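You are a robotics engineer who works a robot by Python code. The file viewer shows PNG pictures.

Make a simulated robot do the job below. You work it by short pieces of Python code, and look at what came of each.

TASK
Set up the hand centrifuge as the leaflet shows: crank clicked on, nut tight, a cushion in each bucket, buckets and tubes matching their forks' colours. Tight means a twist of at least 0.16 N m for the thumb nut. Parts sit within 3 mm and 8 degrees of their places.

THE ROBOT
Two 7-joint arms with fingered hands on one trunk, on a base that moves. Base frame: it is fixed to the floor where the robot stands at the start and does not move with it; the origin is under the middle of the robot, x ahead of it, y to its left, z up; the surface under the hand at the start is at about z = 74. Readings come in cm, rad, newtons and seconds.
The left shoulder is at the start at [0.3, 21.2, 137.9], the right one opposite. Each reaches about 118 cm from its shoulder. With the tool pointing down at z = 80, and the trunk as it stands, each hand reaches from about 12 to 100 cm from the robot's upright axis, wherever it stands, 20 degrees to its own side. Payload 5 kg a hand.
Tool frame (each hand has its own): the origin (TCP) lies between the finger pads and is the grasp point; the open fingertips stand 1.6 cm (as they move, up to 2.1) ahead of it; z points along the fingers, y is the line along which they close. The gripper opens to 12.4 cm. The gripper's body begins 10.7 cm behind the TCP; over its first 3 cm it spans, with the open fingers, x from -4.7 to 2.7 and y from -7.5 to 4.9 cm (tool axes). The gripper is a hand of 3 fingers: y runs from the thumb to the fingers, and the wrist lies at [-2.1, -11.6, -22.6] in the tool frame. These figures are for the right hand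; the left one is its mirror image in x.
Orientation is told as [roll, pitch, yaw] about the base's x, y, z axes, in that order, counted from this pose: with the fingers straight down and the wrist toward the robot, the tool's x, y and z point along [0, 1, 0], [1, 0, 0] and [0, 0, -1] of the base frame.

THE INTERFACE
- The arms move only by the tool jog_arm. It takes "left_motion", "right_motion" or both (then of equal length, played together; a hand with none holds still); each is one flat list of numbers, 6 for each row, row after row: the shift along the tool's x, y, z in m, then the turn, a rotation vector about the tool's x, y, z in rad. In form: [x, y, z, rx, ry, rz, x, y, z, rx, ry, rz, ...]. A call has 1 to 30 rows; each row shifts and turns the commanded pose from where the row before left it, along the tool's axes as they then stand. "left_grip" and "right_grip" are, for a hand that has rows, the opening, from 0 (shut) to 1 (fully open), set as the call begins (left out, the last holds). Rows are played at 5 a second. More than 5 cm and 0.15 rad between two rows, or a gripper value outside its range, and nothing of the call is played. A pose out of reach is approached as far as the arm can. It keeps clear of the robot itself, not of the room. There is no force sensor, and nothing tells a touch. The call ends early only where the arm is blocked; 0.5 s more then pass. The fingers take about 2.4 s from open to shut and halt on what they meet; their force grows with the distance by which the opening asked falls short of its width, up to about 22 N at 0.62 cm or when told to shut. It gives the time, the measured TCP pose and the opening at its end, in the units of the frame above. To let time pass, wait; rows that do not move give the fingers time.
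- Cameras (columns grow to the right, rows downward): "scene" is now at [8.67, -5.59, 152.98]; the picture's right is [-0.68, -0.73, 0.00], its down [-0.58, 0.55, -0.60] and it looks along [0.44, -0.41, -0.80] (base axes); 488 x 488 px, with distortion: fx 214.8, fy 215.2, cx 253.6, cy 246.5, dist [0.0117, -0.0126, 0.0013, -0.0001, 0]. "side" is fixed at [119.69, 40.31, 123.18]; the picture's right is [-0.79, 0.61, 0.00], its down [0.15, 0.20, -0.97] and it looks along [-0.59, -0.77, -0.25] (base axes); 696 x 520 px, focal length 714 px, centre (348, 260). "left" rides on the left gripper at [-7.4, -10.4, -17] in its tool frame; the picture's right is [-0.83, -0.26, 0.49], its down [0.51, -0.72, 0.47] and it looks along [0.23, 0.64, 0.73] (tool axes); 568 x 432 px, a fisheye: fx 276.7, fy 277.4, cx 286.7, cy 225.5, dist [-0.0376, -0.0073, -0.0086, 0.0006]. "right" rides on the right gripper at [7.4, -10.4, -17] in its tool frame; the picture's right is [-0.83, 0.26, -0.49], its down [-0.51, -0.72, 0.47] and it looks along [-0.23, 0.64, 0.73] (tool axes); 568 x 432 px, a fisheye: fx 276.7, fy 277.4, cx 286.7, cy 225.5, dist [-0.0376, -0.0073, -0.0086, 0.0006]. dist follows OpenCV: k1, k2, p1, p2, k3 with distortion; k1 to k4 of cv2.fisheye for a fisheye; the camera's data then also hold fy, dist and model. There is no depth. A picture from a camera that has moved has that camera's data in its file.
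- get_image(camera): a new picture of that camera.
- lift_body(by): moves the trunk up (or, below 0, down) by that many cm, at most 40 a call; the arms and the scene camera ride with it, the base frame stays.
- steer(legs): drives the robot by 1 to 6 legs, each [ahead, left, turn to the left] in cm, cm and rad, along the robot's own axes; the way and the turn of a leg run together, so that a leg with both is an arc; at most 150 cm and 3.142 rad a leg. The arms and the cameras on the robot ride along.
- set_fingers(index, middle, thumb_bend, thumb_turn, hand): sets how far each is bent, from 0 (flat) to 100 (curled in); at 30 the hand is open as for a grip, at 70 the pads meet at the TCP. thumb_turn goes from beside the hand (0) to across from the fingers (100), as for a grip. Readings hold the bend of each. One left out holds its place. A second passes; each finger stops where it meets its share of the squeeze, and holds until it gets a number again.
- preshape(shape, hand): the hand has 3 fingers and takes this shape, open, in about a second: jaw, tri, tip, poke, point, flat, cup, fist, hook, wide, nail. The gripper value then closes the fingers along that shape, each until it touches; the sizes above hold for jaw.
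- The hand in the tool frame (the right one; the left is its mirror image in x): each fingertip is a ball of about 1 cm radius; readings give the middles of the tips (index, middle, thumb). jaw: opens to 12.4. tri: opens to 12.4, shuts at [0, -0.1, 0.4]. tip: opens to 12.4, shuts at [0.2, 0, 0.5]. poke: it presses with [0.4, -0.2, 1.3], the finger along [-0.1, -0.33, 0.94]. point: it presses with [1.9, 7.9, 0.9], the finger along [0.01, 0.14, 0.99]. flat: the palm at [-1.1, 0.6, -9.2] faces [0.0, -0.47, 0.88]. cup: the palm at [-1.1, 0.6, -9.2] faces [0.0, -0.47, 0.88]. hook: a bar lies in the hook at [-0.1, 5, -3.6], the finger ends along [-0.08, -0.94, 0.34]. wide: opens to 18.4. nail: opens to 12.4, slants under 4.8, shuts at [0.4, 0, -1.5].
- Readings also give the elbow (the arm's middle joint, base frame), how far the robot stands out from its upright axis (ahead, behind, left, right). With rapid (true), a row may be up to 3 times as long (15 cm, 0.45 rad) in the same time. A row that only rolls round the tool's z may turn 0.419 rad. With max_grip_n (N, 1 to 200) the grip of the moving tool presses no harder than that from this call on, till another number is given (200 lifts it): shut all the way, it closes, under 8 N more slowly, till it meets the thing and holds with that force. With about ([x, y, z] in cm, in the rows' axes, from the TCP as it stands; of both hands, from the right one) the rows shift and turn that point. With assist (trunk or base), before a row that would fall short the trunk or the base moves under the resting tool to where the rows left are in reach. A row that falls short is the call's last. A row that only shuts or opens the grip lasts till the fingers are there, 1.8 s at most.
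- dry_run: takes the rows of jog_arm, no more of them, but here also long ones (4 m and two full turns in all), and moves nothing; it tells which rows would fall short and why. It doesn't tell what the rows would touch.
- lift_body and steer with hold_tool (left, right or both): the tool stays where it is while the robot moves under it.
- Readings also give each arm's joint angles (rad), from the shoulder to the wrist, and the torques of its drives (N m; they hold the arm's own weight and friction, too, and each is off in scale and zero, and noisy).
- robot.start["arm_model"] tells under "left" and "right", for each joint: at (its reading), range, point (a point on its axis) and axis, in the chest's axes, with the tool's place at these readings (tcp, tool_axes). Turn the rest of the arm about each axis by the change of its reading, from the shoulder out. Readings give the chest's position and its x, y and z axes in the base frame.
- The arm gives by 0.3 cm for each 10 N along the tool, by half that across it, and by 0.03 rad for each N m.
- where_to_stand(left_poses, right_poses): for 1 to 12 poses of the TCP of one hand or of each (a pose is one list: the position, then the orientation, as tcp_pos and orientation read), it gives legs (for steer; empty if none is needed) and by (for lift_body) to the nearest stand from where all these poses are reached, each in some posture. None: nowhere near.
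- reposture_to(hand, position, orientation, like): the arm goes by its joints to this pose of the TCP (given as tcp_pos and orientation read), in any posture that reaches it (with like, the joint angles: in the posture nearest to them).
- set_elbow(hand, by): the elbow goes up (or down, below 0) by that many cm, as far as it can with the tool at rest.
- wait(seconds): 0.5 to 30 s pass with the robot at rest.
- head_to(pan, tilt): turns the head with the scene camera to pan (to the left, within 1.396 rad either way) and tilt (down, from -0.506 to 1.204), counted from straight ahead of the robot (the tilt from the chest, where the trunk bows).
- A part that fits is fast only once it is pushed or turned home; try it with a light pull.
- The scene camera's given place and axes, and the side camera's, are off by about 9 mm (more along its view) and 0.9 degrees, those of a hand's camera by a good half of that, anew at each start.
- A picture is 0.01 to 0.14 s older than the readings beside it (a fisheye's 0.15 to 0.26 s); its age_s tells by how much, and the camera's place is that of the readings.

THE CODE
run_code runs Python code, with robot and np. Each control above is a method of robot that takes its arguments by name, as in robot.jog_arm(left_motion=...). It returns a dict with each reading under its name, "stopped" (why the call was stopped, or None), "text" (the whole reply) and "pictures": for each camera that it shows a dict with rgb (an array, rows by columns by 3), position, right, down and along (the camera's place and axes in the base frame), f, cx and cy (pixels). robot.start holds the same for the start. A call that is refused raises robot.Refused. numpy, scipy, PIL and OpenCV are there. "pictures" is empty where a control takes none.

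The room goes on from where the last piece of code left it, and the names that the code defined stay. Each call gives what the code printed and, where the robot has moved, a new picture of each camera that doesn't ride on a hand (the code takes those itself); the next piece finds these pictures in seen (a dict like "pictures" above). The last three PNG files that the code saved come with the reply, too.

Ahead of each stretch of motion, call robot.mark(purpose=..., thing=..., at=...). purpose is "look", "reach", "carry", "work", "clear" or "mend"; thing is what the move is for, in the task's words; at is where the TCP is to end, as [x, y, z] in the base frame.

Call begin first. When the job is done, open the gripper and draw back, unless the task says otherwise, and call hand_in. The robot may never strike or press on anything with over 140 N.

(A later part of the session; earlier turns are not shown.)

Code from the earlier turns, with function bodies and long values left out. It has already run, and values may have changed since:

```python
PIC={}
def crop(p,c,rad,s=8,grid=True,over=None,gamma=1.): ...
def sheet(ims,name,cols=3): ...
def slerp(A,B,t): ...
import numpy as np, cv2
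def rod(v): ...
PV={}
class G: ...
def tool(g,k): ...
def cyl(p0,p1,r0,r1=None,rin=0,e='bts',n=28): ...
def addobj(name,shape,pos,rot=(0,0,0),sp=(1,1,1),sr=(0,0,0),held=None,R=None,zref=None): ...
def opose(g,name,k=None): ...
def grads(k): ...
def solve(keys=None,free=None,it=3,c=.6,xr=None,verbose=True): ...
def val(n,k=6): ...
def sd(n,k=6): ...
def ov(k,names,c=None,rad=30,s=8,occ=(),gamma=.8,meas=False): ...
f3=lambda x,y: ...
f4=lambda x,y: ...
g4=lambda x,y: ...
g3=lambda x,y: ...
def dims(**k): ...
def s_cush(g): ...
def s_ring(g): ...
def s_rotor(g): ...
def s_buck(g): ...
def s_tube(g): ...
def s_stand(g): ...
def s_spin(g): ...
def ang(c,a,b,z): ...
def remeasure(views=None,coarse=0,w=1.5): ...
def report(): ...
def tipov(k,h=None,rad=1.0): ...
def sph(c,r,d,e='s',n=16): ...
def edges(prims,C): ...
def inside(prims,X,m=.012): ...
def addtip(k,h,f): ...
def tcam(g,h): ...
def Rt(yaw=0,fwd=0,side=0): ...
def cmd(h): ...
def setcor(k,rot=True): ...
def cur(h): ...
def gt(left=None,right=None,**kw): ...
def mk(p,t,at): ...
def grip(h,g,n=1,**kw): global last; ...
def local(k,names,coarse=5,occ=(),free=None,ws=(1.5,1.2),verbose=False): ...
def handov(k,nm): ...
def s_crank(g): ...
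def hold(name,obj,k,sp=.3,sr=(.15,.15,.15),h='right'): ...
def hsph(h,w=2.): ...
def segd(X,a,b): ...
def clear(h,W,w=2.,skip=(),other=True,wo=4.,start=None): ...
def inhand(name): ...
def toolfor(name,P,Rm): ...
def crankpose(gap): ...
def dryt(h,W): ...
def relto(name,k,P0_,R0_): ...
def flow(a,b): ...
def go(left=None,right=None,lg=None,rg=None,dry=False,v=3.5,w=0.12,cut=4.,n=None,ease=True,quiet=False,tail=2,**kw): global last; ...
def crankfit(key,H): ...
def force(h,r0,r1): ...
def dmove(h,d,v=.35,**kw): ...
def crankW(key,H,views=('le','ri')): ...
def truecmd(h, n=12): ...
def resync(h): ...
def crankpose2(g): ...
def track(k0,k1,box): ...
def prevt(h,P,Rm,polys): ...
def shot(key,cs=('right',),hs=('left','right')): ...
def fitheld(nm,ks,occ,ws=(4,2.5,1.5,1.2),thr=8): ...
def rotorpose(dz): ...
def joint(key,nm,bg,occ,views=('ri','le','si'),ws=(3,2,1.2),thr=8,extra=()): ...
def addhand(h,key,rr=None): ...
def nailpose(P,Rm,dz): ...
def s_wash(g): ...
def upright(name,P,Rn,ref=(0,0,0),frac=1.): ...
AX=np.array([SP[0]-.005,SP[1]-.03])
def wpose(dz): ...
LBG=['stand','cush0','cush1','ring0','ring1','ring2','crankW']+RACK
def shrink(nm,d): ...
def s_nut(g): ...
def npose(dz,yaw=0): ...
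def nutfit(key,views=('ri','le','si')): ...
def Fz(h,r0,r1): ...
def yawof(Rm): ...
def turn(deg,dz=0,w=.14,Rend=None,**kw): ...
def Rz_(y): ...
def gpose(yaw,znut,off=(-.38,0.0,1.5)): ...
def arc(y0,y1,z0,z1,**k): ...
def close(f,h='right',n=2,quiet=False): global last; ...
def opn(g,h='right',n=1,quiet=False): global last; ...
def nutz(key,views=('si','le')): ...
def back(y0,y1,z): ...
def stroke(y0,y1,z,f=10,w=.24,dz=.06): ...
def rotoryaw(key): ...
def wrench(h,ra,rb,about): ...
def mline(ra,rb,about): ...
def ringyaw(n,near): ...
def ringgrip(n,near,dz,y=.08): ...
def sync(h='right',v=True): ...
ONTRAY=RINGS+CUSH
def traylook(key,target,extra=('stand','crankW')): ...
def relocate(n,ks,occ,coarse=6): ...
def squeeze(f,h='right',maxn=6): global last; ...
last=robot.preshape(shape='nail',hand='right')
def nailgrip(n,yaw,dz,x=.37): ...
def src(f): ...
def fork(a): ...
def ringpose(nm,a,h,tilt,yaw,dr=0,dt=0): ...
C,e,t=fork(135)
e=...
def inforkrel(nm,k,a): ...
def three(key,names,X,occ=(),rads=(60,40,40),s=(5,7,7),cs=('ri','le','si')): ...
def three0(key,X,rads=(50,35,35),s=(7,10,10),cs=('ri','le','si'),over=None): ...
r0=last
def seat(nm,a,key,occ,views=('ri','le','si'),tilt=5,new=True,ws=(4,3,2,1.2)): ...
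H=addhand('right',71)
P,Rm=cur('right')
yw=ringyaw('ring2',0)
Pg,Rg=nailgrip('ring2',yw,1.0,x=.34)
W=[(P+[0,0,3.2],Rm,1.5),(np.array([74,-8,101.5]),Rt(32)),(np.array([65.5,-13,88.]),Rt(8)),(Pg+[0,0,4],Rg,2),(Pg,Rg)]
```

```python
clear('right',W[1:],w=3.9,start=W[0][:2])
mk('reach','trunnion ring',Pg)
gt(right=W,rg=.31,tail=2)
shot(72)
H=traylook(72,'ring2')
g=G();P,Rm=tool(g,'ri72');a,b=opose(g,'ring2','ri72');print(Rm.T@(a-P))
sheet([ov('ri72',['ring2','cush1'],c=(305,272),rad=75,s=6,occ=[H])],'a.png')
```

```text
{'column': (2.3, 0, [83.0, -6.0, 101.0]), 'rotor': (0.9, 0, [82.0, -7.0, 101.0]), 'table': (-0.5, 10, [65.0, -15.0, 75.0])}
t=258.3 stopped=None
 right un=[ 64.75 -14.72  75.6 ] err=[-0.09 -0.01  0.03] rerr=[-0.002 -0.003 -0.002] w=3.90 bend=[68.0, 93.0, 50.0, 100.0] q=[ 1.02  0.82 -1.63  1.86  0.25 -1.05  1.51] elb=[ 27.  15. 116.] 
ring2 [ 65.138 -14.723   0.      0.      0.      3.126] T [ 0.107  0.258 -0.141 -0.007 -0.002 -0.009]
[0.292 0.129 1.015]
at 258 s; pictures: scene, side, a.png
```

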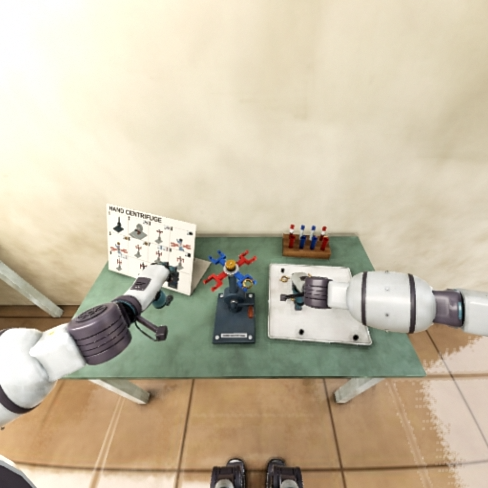

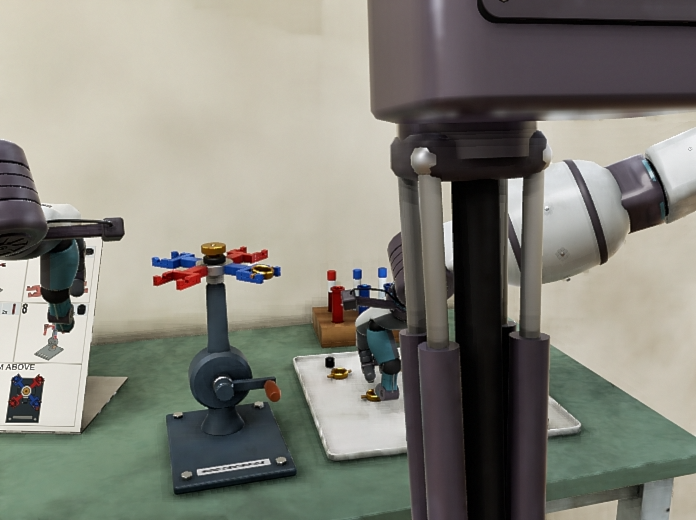

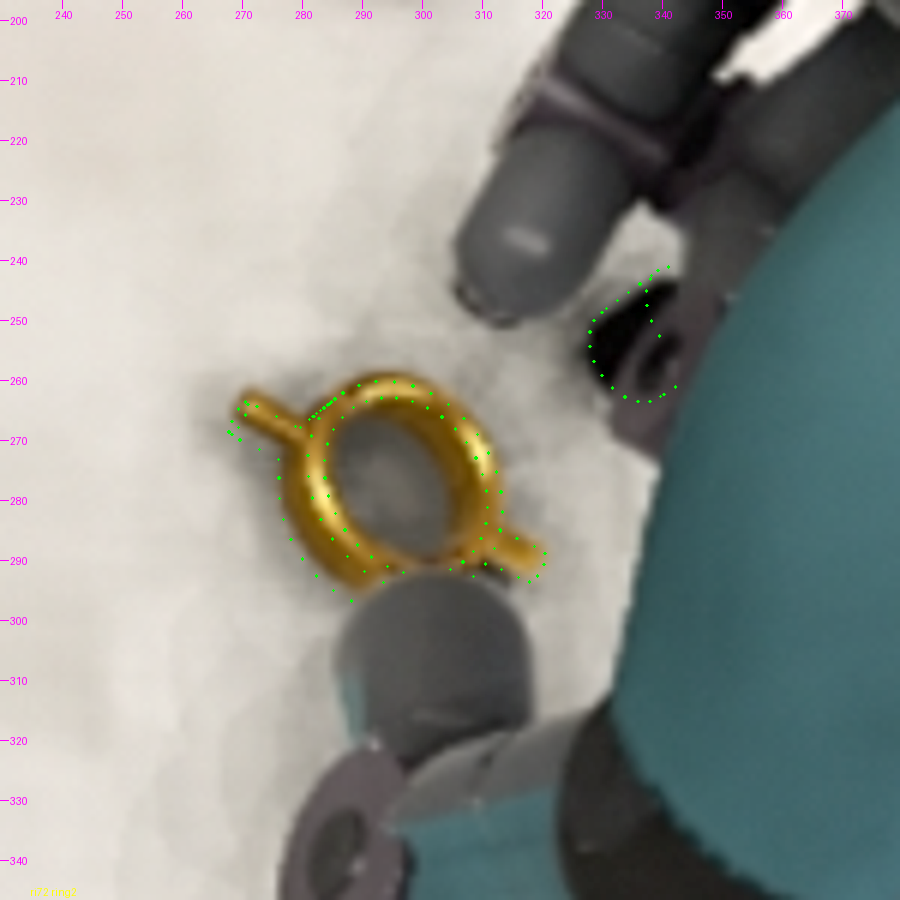

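```python
relocate('ring2',['ri72'],[H],coarse=3)
setcor('ri72')
def pickring(n,yaw,key,dz=-.52,x=.34):
    Pg,Rg=nailgrip(n,yaw,dz,x=x);r0=last
    gt(right=[(Pg,Rg)],v=.6,tail=1);force('right',r0,last)
    squeeze(5,maxn=4)
    Pq,Rq=opose(G(),n);addobj('rg'+n[-1],s_ring,[.36,-.11,-.48],sp=(.2,.2,.2),sr=(.08,.08,.1),held='right',R=Rg.T@Rq)
    if n in ONTRAY: ONTRAY.remove(n)
    if n in LBG: LBG.remove(n)
    mk('carry','trunnion ring',Pg+[0,0,3.2])
    gt(right=[(Pg+[0,0,3.2],Rg)],v=.8,tail=2)
    shot(key);H=addhand('right',key);fitheld('rg'+n[-1],['ri%d'%key],[H]);print(last['right_fingertips'])
    sheet([ov('ri%d'%key,['rg'+n[-1]],c=(305,272),rad=50,s=8,occ=[H])],'a.png')
pickring('ring2',ringyaw('ring2',0),73)
```

```text
ring2 [ 65.201 -14.858   0.      0.      0.      3.085]
cor right [ 0.006  0.131 -0.086] [-0.008 -0.005 -0.011]
t=259.7 stopped=None
 right un=[ 64.9  -15.14  73.99] err=[ 0.05 -0.07 -0.05] rerr=[ 0.002 -0.005  0.001] w=3.90 bend=[68.0, 93.0, 50.0, 100.0] q=[ 1.03  0.8  -1.65  1.82  0.25 -1.05  1.53] elb=[ 28.  15. 115.] 
F by hand [ 0.9 -1.3 -1.1] dtau [ 0.48 -1.33  0.22 -0.36  0.01  0.02  0.  ]
squeeze [2.2, 2.19] 262.1 [[0.48, 1.97, -1.4], [-1.3, -0.43, -6.76], [0.32, -2.27, -1.72]]
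t=263.8 stopped=None
 right un=[ 64.96 -15.06  77.22] err=[ 0.11  0.01 -0.02] rerr=[0.001 0.002 0.003] w=2.03 bend=[73.0, 97.0, 50.0, 100.0] q=[ 1.05  0.82 -1.63  1.88  0.28 -1.1   1.5 ] elb=[ 27.  14. 117.] 
rg2 [ 0.295 -0.278 -0.413 -0.052  0.146 -0.1  ] [0.047 0.062 0.088 0.016 0.014 0.009] [('ri73', 76, np.float64(0.33))]
[[0.46, 1.92, -1.36], [-1.28, -0.39, -6.53], [0.38, -2.35, -1.61]]
at 264 s; pictures: scene, side, a.png
```

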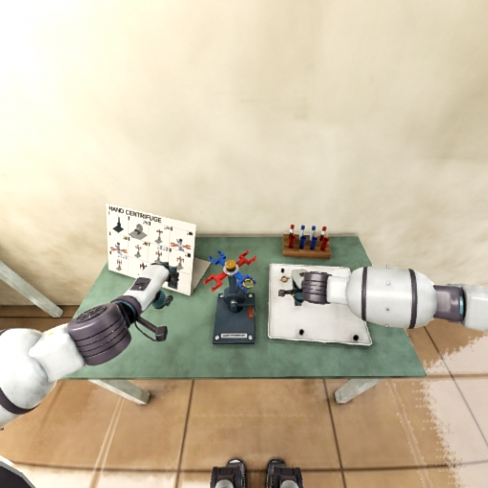

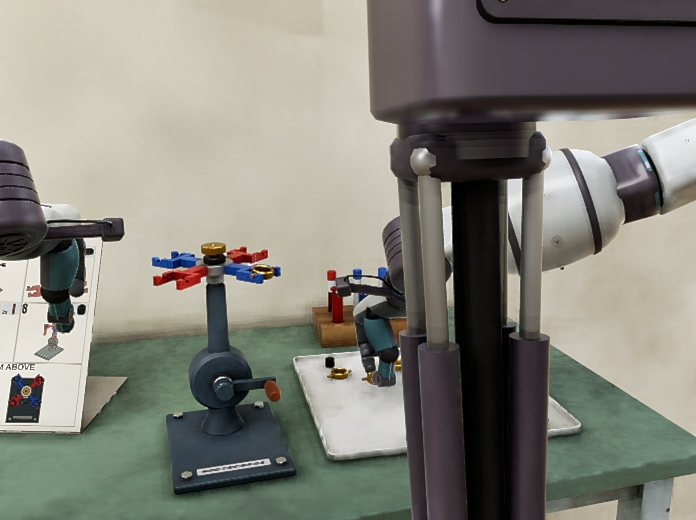

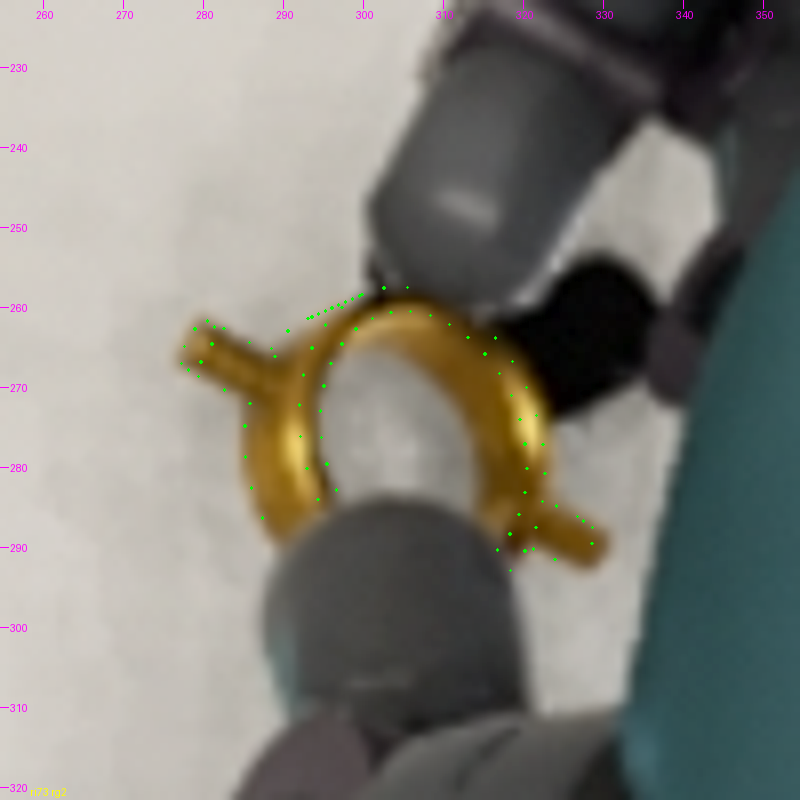

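```python
last=robot.wait(seconds=1.0);print(last['right_gripper_width'],last['right_fingertips'])
shot(74,('right','left','side'))
P,Rm=cur('right')
sheet([crop(PIC['ri73'],(305,272),40,8),crop(PIC['ri74'],(305,272),40,8)]+three0(74,P,rads=(20,20),s=(16,16),cs=('le','si')),'a.png',2)
```

```text
2.03 [[0.46, 1.92, -1.36], [-1.28, -0.39, -6.53], [0.38, -2.35, -1.61]]
at 265 s; pictures: scene, side, a.png
```

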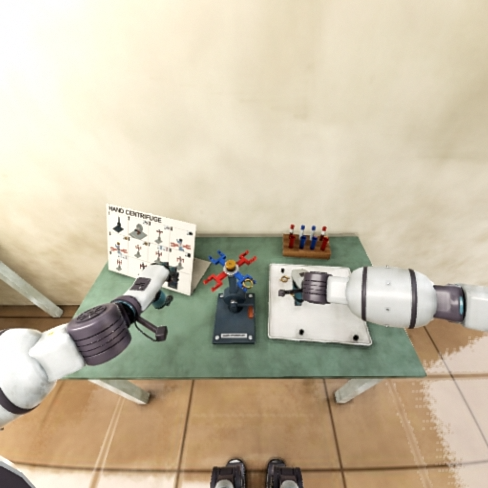

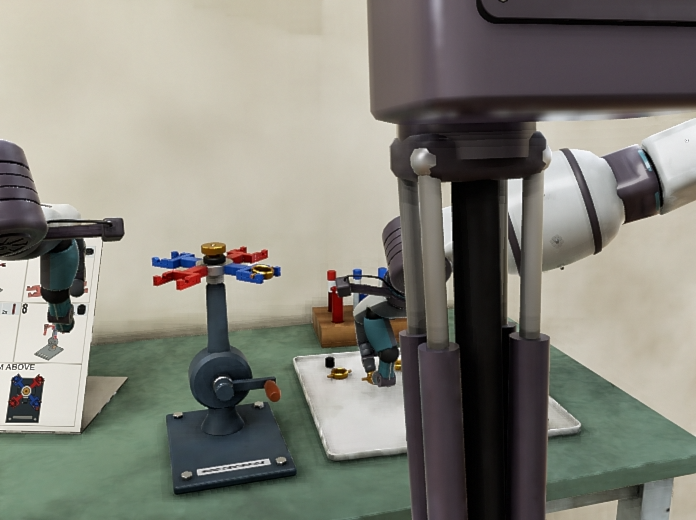

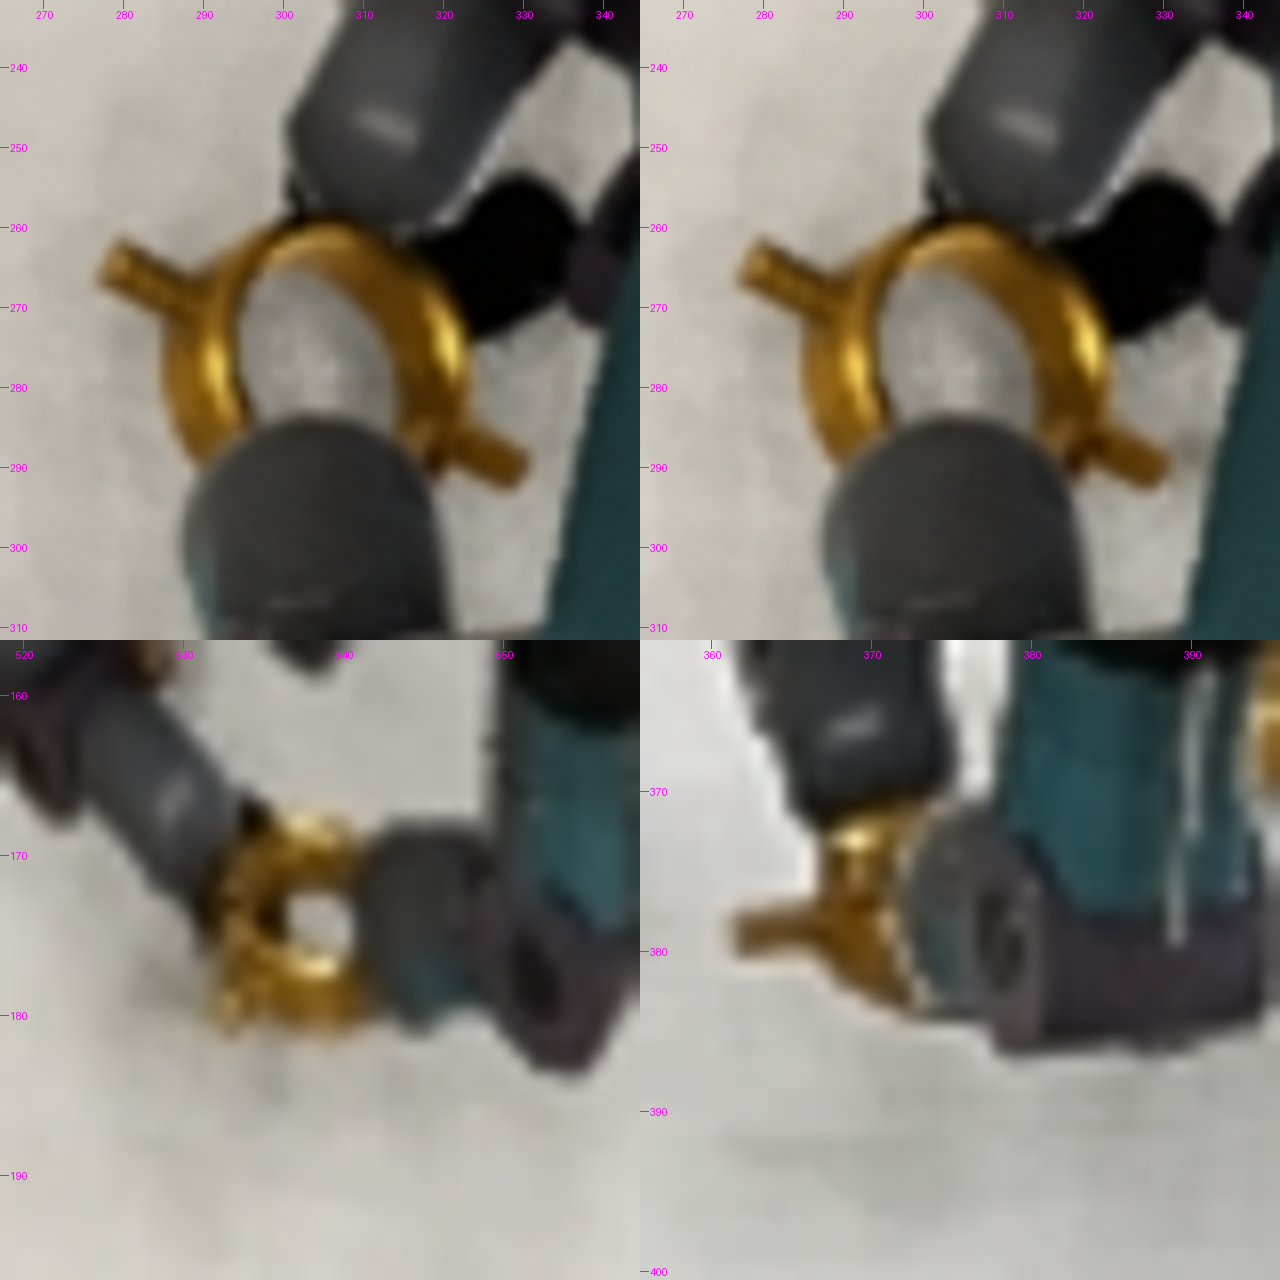

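```python
H=addhand('right',74)
a_,b_=inhand('rg2')
best=[]
for tl in(0,-12,-24):
    addobj('rg2',s_ring,[.33,-.2,-.42],sp=(.2,.2,.2),sr=(.3,.3,.15),held='right',R=rod([np.radians(tl),0,0])@np.diag([-1,1,-1.]))
    fitheld('rg2',['ri74','le74','si74'],[shrink(H,.15)] if False else [H],ws=(3,2.5,1.5,1.2))
    print(inhand('rg2')[1][:,2])
sheet(three(74,['rg2'],P,[H],rads=(40,20,20),s=(8,16,16)),'a.png',2)
```

```text
rg2 [ 0.151 -0.042 -0.112 -0.153  0.085 -0.059] [0.02  0.029 0.036 0.018 0.013 0.009] [('ri74', 72, np.float64(0.27)), ('le74', 69, np.float64(0.43)), ('si74', 44, np.float64(0.39))]
[-0.084 -0.153 -0.985]
rg2 [ 0.151 -0.041 -0.113  0.053  0.072 -0.067] [0.02  0.029 0.036 0.018 0.012 0.009] [('ri74', 72, np.float64(0.26)), ('le74', 68, np.float64(0.44)), ('si74', 44, np.float64(0.38))]
[-0.084 -0.156 -0.984]
rg2 [ 0.139 -0.089 -0.147  0.316  0.009 -0.027] [0.019 0.028 0.035 0.021 0.011 0.012] [('ri74', 67, np.float64(0.42)), ('le74', 76, np.float64(0.42)), ('si74', 45, np.float64(0.41))]
[-0.019 -0.102 -0.995]
at 265 s; pictures: a.png
```

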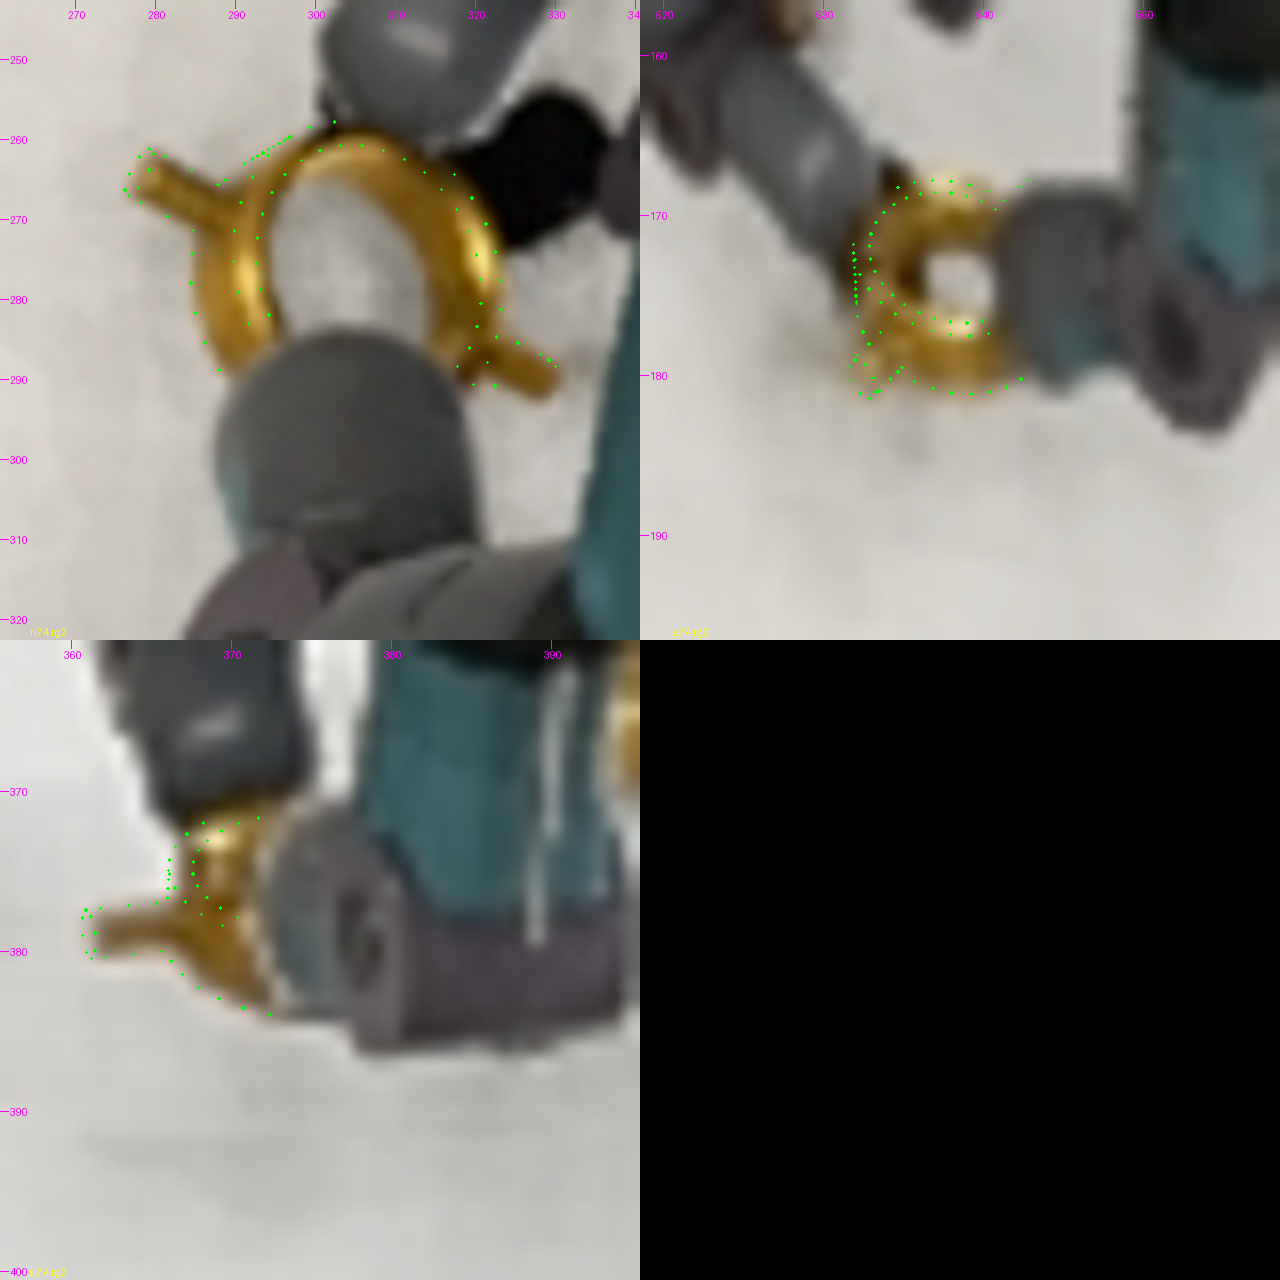

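```python
addobj('rg2',s_ring,[.25,-.17,-.28],sp=(.2,.2,.2),sr=(.2,.2,.15),held='right',R=rod([-.15,.07,-.06])@np.diag([-1,1,-1.]))
print(inhand('rg2'))
C,e,t=fork(225)
Pp,Rp=ringpose('rg2',225,2.9,5,135);print(Pp,Rp)
P,Rm=cur('right')
W=[(P+[.5,0,9],Rt(12)),(np.array([69,-16,101.]),Rt(70)),(Pp+[-3,0,2.2],slerp(Rt(110),Rp,.8) if False else Rt(125),2),(Pp,Rp)]
clear('right',W,w=2.5);print(dryt('right',W));gt(right=W,dry=True)
```

```text
(array([ 0.25, -0.17, -0.28]), array([[-0.996,  0.054, -0.074],
       [ 0.065,  0.987, -0.147],
       [ 0.065, -0.151, -0.986]]))
[ 83.471 -16.976  99.834] [[-0.657  0.754 -0.001]
 [ 0.75   0.654 -0.095]
 [-0.07  -0.063 -0.996]]
{'column': (2.3, 1, [83.0, -17.0, 100.0]), 'rotor': (-0.8, 0, [83.0, -17.0, 100.0]), 'table': (1.2, 10, [65.0, -15.0, 77.0])}
every row is in reach
right fingertips at the last pose, as now bent (base frame): [[73.2, -45.0, 101.2], [71.9, -47.1, 106.5], [69.4, -46.6, 101.6]]
every row is in reach
right fingertips at the last pose, as now bent (base frame): [[73.2, -45.0, 101.2], [71.9, -47.1, 106.5], [69.4, -46.6, 101.6]]
24 every row is in reach
at 265 s; pictures: scene, side
```

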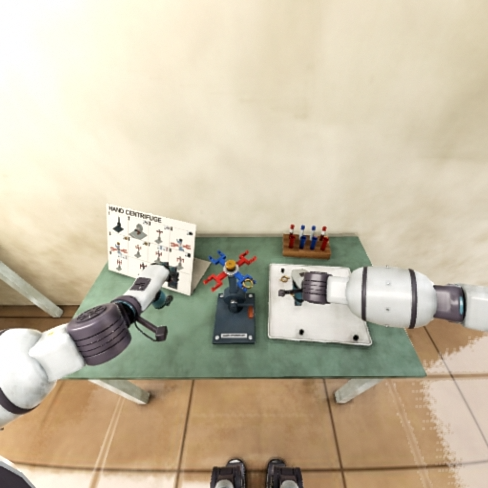

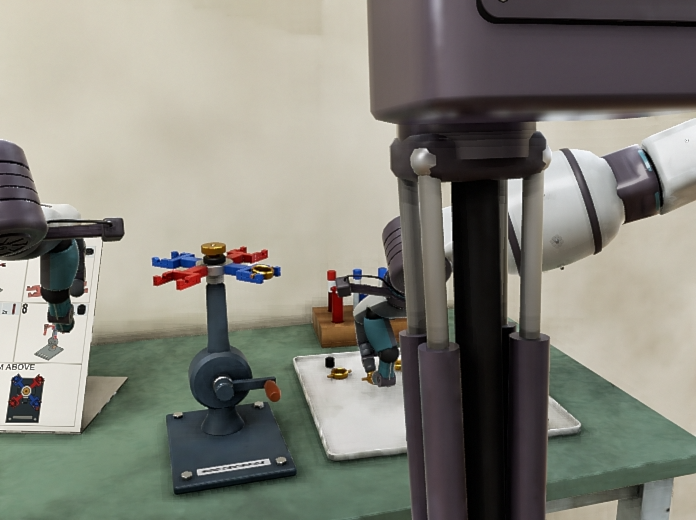

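```python
Pp,Rp=ringpose('rg2',225,2.9,7,135)
W=[(P+[.5,0,9],Rt(12)),(np.array([69,-16,101.]),Rt(70)),(Pp+[-3,0,2.2],Rt(125),2),(Pp,Rp)]
mk('carry','trunnion ring',Pp)
gt(right=W,tail=2)
def ringlook(key,nm,a,ws=(3,2,1.2),show=True):
    shot(key,('right','left','side'));H=addhand('right',key);C,e,t=fork(a)
    joint(str(key),nm,{'le':LBG+['rotorW'],'ri':['rotorW']},[H],ws=ws)
    inforkrel(nm,'ri%d'%key,a);print(inhand(nm)[0],inhand(nm)[1][:,2],last['right_gripper_width'])
    if show: sheet(three(key,[nm,'rotorW'],C+[0,0,1.5],[H],rads=(50,35,35),s=(7,10,10)),'a.png',2)
    return H
H=ringlook(75,'rg2',225)
```

```text
t=269.8 stopped=None
 right un=[ 83.5  -17.12  99.94] err=[ 0.02 -0.03  0.01] rerr=[ 0.002 -0.004 -0.003] w=1.93 bend=[73.0, 97.0, 50.0, 100.0] q=[ 1.52  0.5  -1.65  1.53  2.04 -1.2  -1.43] elb=[ 40.  -0. 131.] 
rg2 [ 0.239 -0.16  -0.203  0.147 -0.003  0.016] T [ 0.023 -0.037  0.004 -0.002  0.001  0.004] [('ri', 71, 0.37), ('le', 55, 0.27), ('si', 56, 0.3)]
rg2 pin centre r,t,h [0.03 0.13 2.92] pin yaw,roll deg [ 0.8 -0.6] tilt (top outward) -1.1
[ 0.239 -0.16  -0.203] [-0.069 -0.002 -0.998] 1.93
at 270 s; pictures: scene, side, a.png
```

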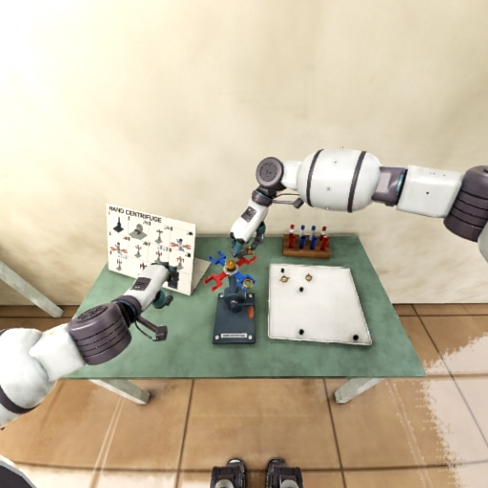

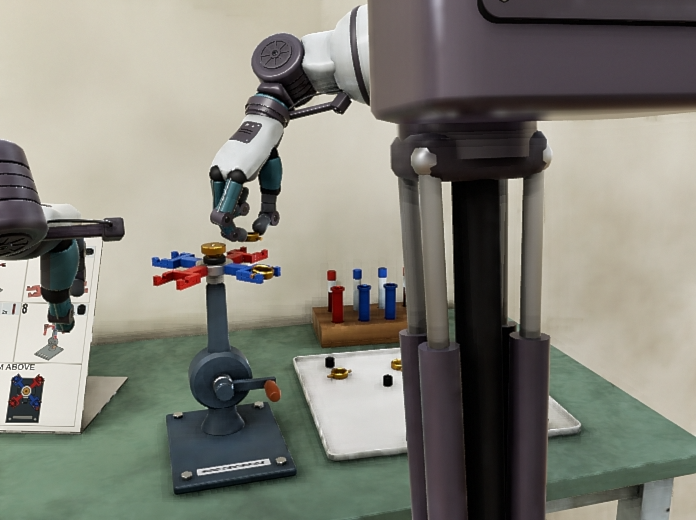

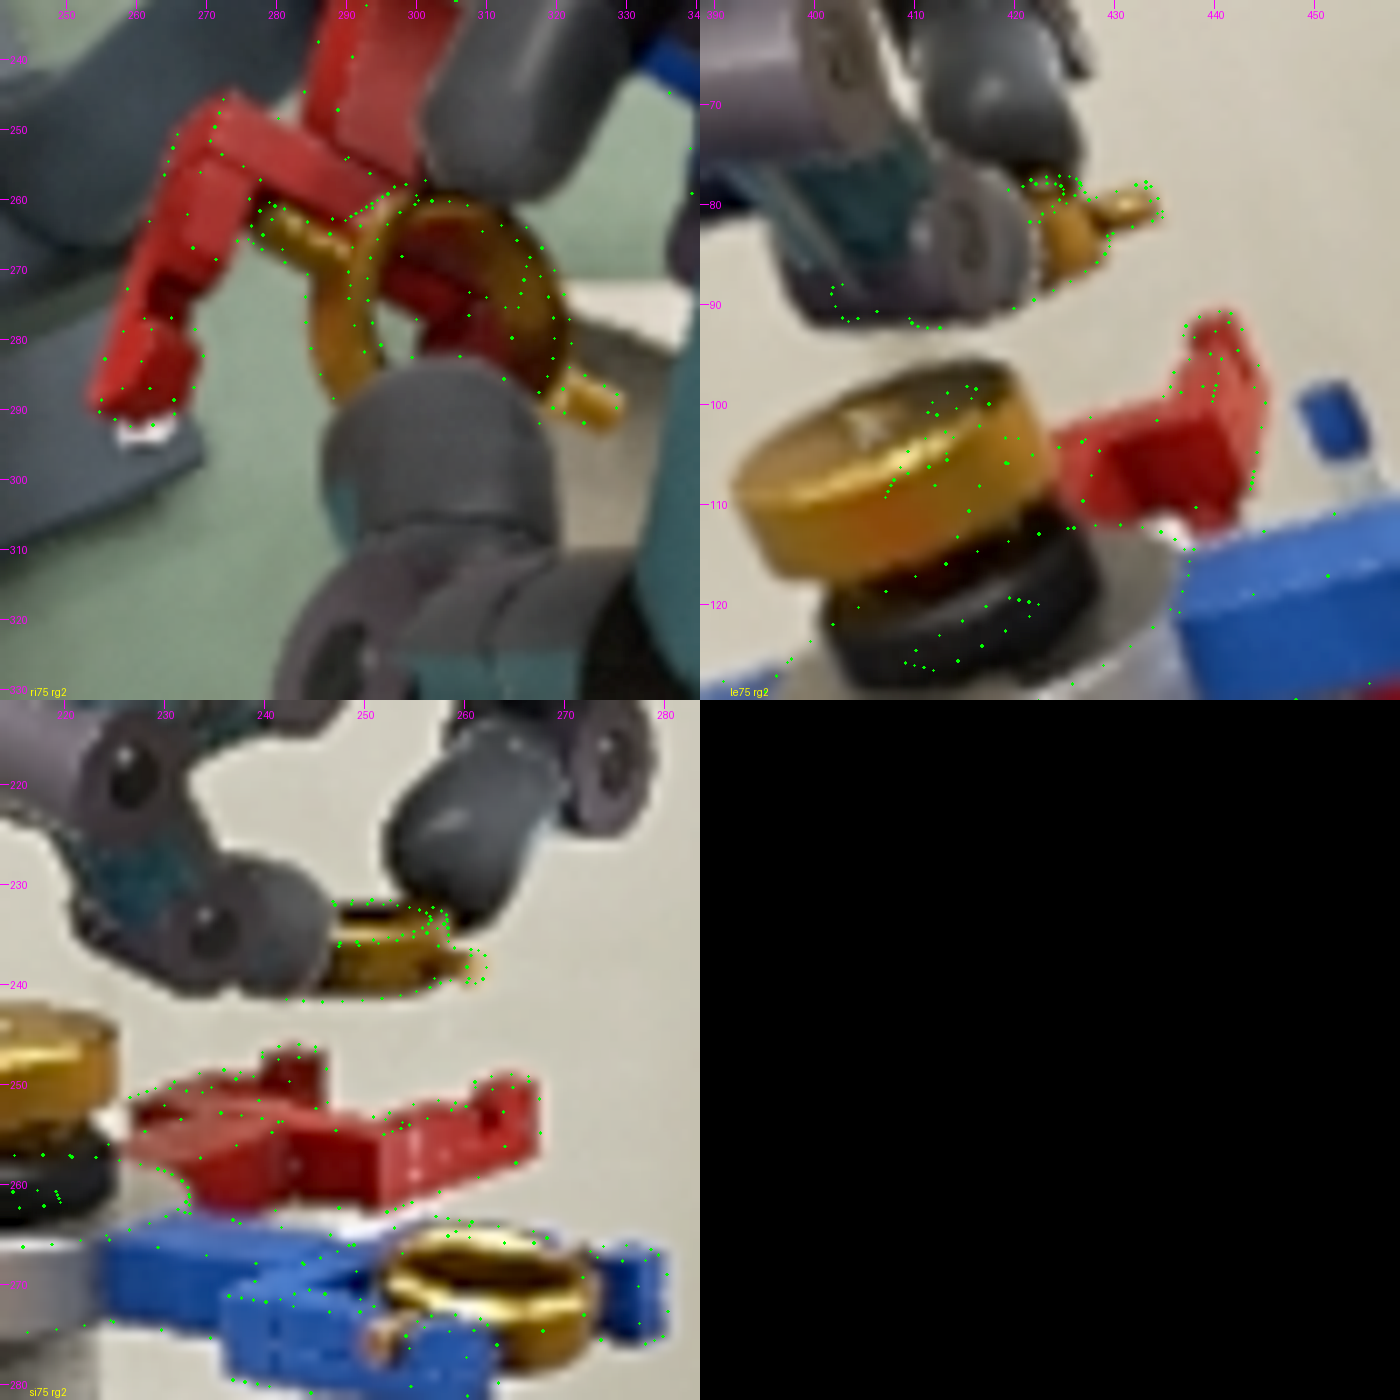

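```python
addobj('nutW',lambda g:[cyl([0,0,98.7],[0,0,101.0],1.6,e='')],[AX[0],AX[1],0],sp=(0,0,0))
setcor('ri75')
Pp,Rp=ringpose('rg2',225,1.33,2,135)
P,Rm=cur('right');print(P,Pp,Rp)
r0=last
gt(right=[(Pp+[0,0,.9],Rp,.3),(Pp,Rp)],v=.5,tail=2)
force('right',r0,last)
def ringlook(key,nm,a,ws=(3,2,1.2),show=True):
    shot(key,('right','left','side'));H=addhand('right',key);C,e,t=fork(a)
    joint(str(key),nm,{'le':LBG+['rotorW'],'ri':['rotorW']},[H,'nutW','rotorW'],ws=ws)
    inforkrel(nm,'ri%d'%key,a);print(inhand(nm)[0],inhand(nm)[1][:,2],last['right_gripper_width'])
    if show: sheet(three(key,[nm,'rotorW'],C+[0,0,1.5],[H,'nutW'],rads=(50,35,35),s=(7,10,10)),'a.png',2)
    return H
H=ringlook(76,'rg2',225)
```

```text
cor right [ 0.018 -0.003  0.009] [ 0.    -0.002  0.   ]
[ 83.5   -17.093  99.935] [ 83.455 -16.965  98.353] [[-0.672  0.738  0.068]
 [ 0.738  0.675 -0.03 ]
 [-0.068  0.03  -0.997]]
t=271.3 stopped=None
 right un=[ 83.52 -16.93  98.38] err=[0.08 0.03 0.04] rerr=[ 0.002 -0.001 -0.001] w=1.93 bend=[73.0, 97.0, 50.0, 100.0] q=[ 1.48  0.5  -1.62  1.5   2.07 -1.22 -1.49] elb=[ 40.   0. 128.] 
F by hand [-1.   0.4  0.2] dtau [ 0.27  1.27 -0.74  0.87 -0.02 -0.06  0.03]
rg2 [ 0.171 -0.177 -0.235  0.101 -0.038  0.043] T [-0.027 -0.07   0.004 -0.001 -0.     0.003] [('ri', 70, 0.41), ('le', 42, 0.34), ('si', 61, 0.37)]
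rg2 pin centre r,t,h [0.05 0.09 1.38] pin yaw,roll deg [1.2 2.1] tilt (top outward) 4.5
[ 0.171 -0.177 -0.235] [-0.03  -0.05  -0.998] 1.93
at 271 s; pictures: scene, side, a.png
```

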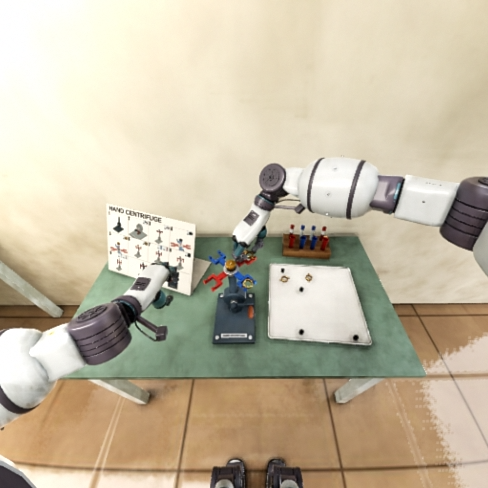

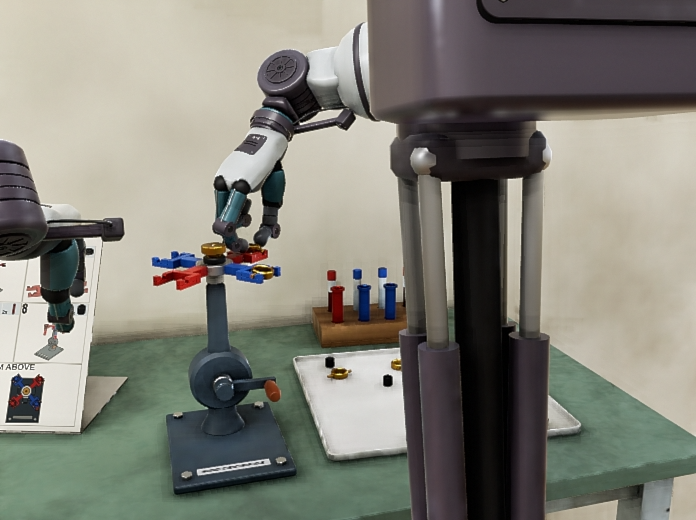

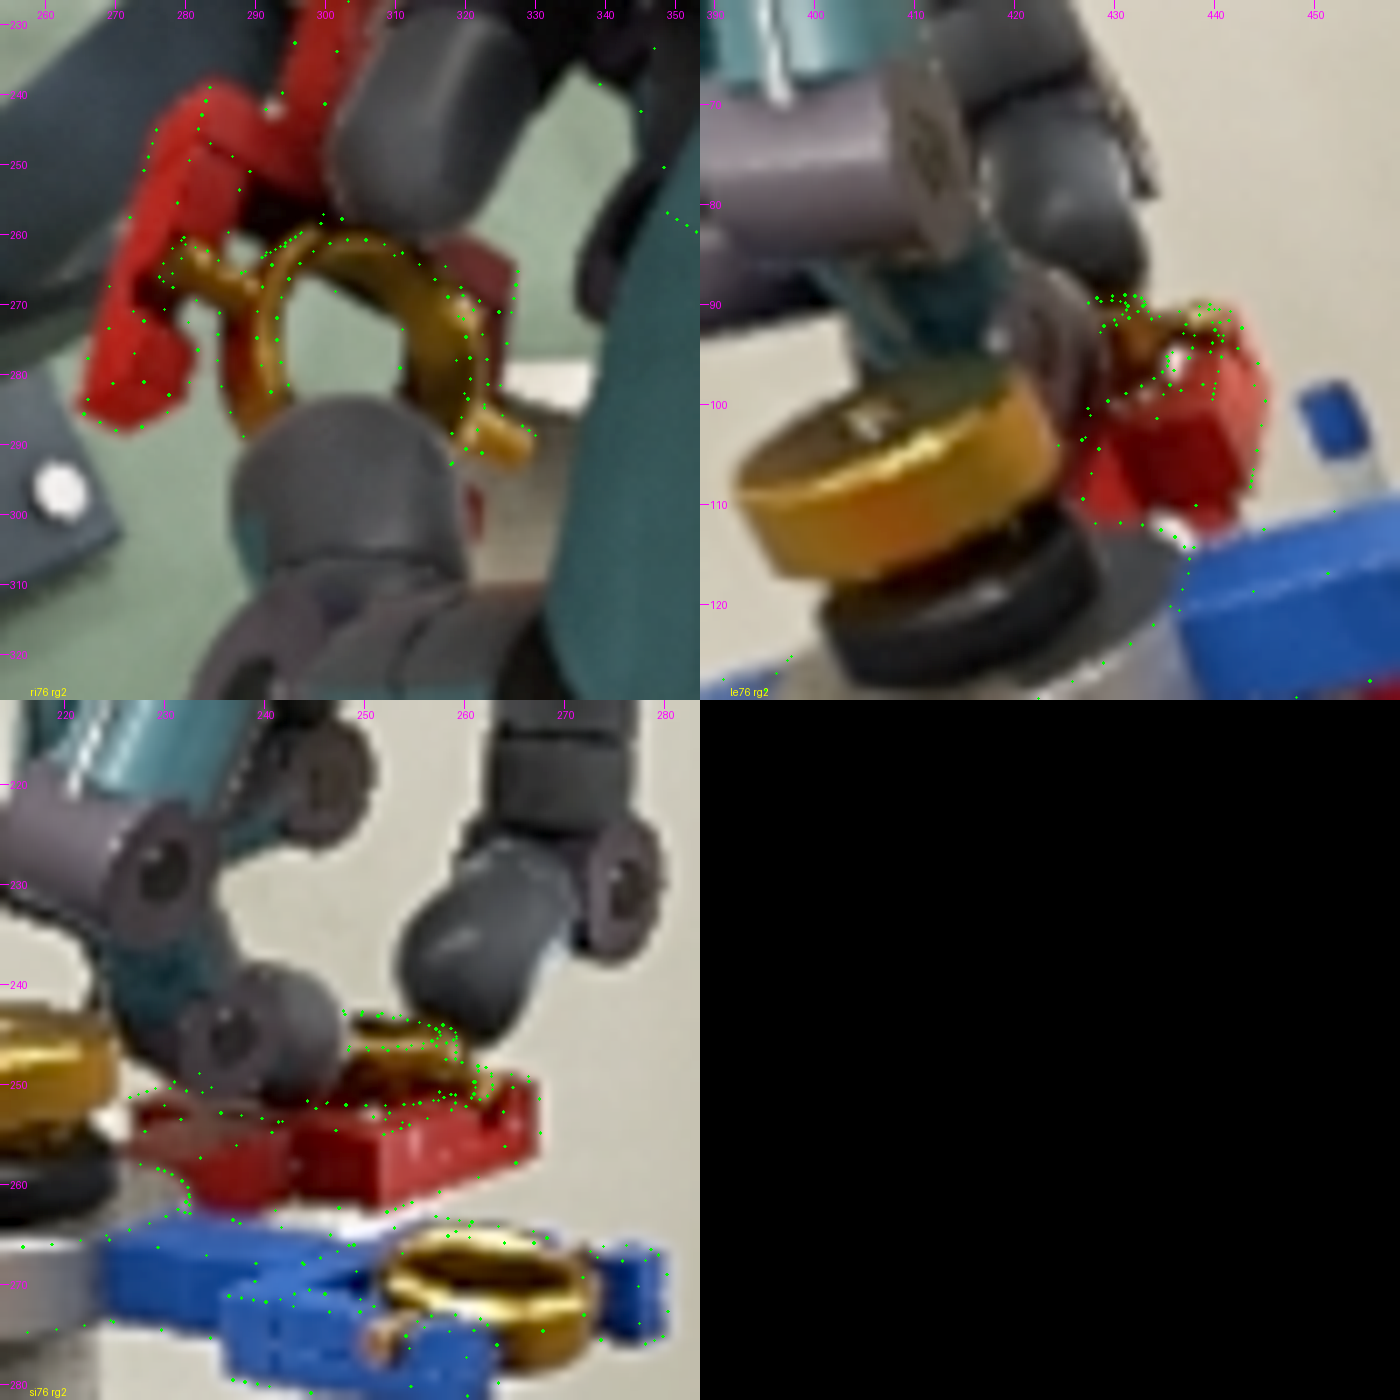

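```python
P,Rm=cur('right');r0=last
gt(right=[(P-t*.07-e*.02+[0,0,-.13],Rm)],v=.5,tail=1)
force('right',r0,last)
mk('clear','trunnion ring',P+[0,0,3])
opn(.255,n=2)
shot(77,('right','left','side'));H=addhand('right',77)
seat('rBR',225,77,[H,'nutW'],tilt=5)
sheet(three(77,['rBR'],C+[0,0,1.],[H,'rotorW','nutW'],rads=(35,25,25),s=(10,14,14)),'a.png',2)
```

```text
t=271.8 stopped=None
 right un=[ 83.39 -17.01  98.23] err=[-0.01 -0.11  0.02] rerr=[ 0.002 -0.001 -0.001] w=1.93 bend=[73.0, 97.0, 50.0, 100.0] q=[ 1.49  0.5  -1.64  1.5   2.08 -1.21 -1.5 ] elb=[ 40.   0. 129.] 
F by hand [ 0.2 -0.   0.4] dtau [ 0.42 -0.49  0.05 -0.25  0.08 -0.02 -0.08]
t=273.2 stopped=None
 right un=[ 83.39 -16.95  98.2 ] err=[-0.01 -0.05 -0.01] rerr=[ 0.002 -0.001 -0.001] w=3.19 bend=[71.0, 93.0, 50.0, 100.0] q=[ 1.48  0.5  -1.64  1.5   2.08 -1.21 -1.5 ] elb=[ 40.   0. 129.] 
[[0.44, 2.58, -1.36], [-1.23, -0.48, -5.8], [0.22, -2.68, -1.6]]
rBR [ 83.03  -16.936  98.03   -0.045   0.051   0.014] T [ 0.022 -0.049  0.064 -0.003  0.007  0.002] [('ri', 72, 0.42), ('le', 39, 0.41), ('si', 61, 0.39)]
rBR pin centre r,t,h [ 0.12 -0.06  0.83] pin yaw,roll deg [-0.8 -0.3] tilt (top outward) 1.1
at 273 s; pictures: scene, side, a.png
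```

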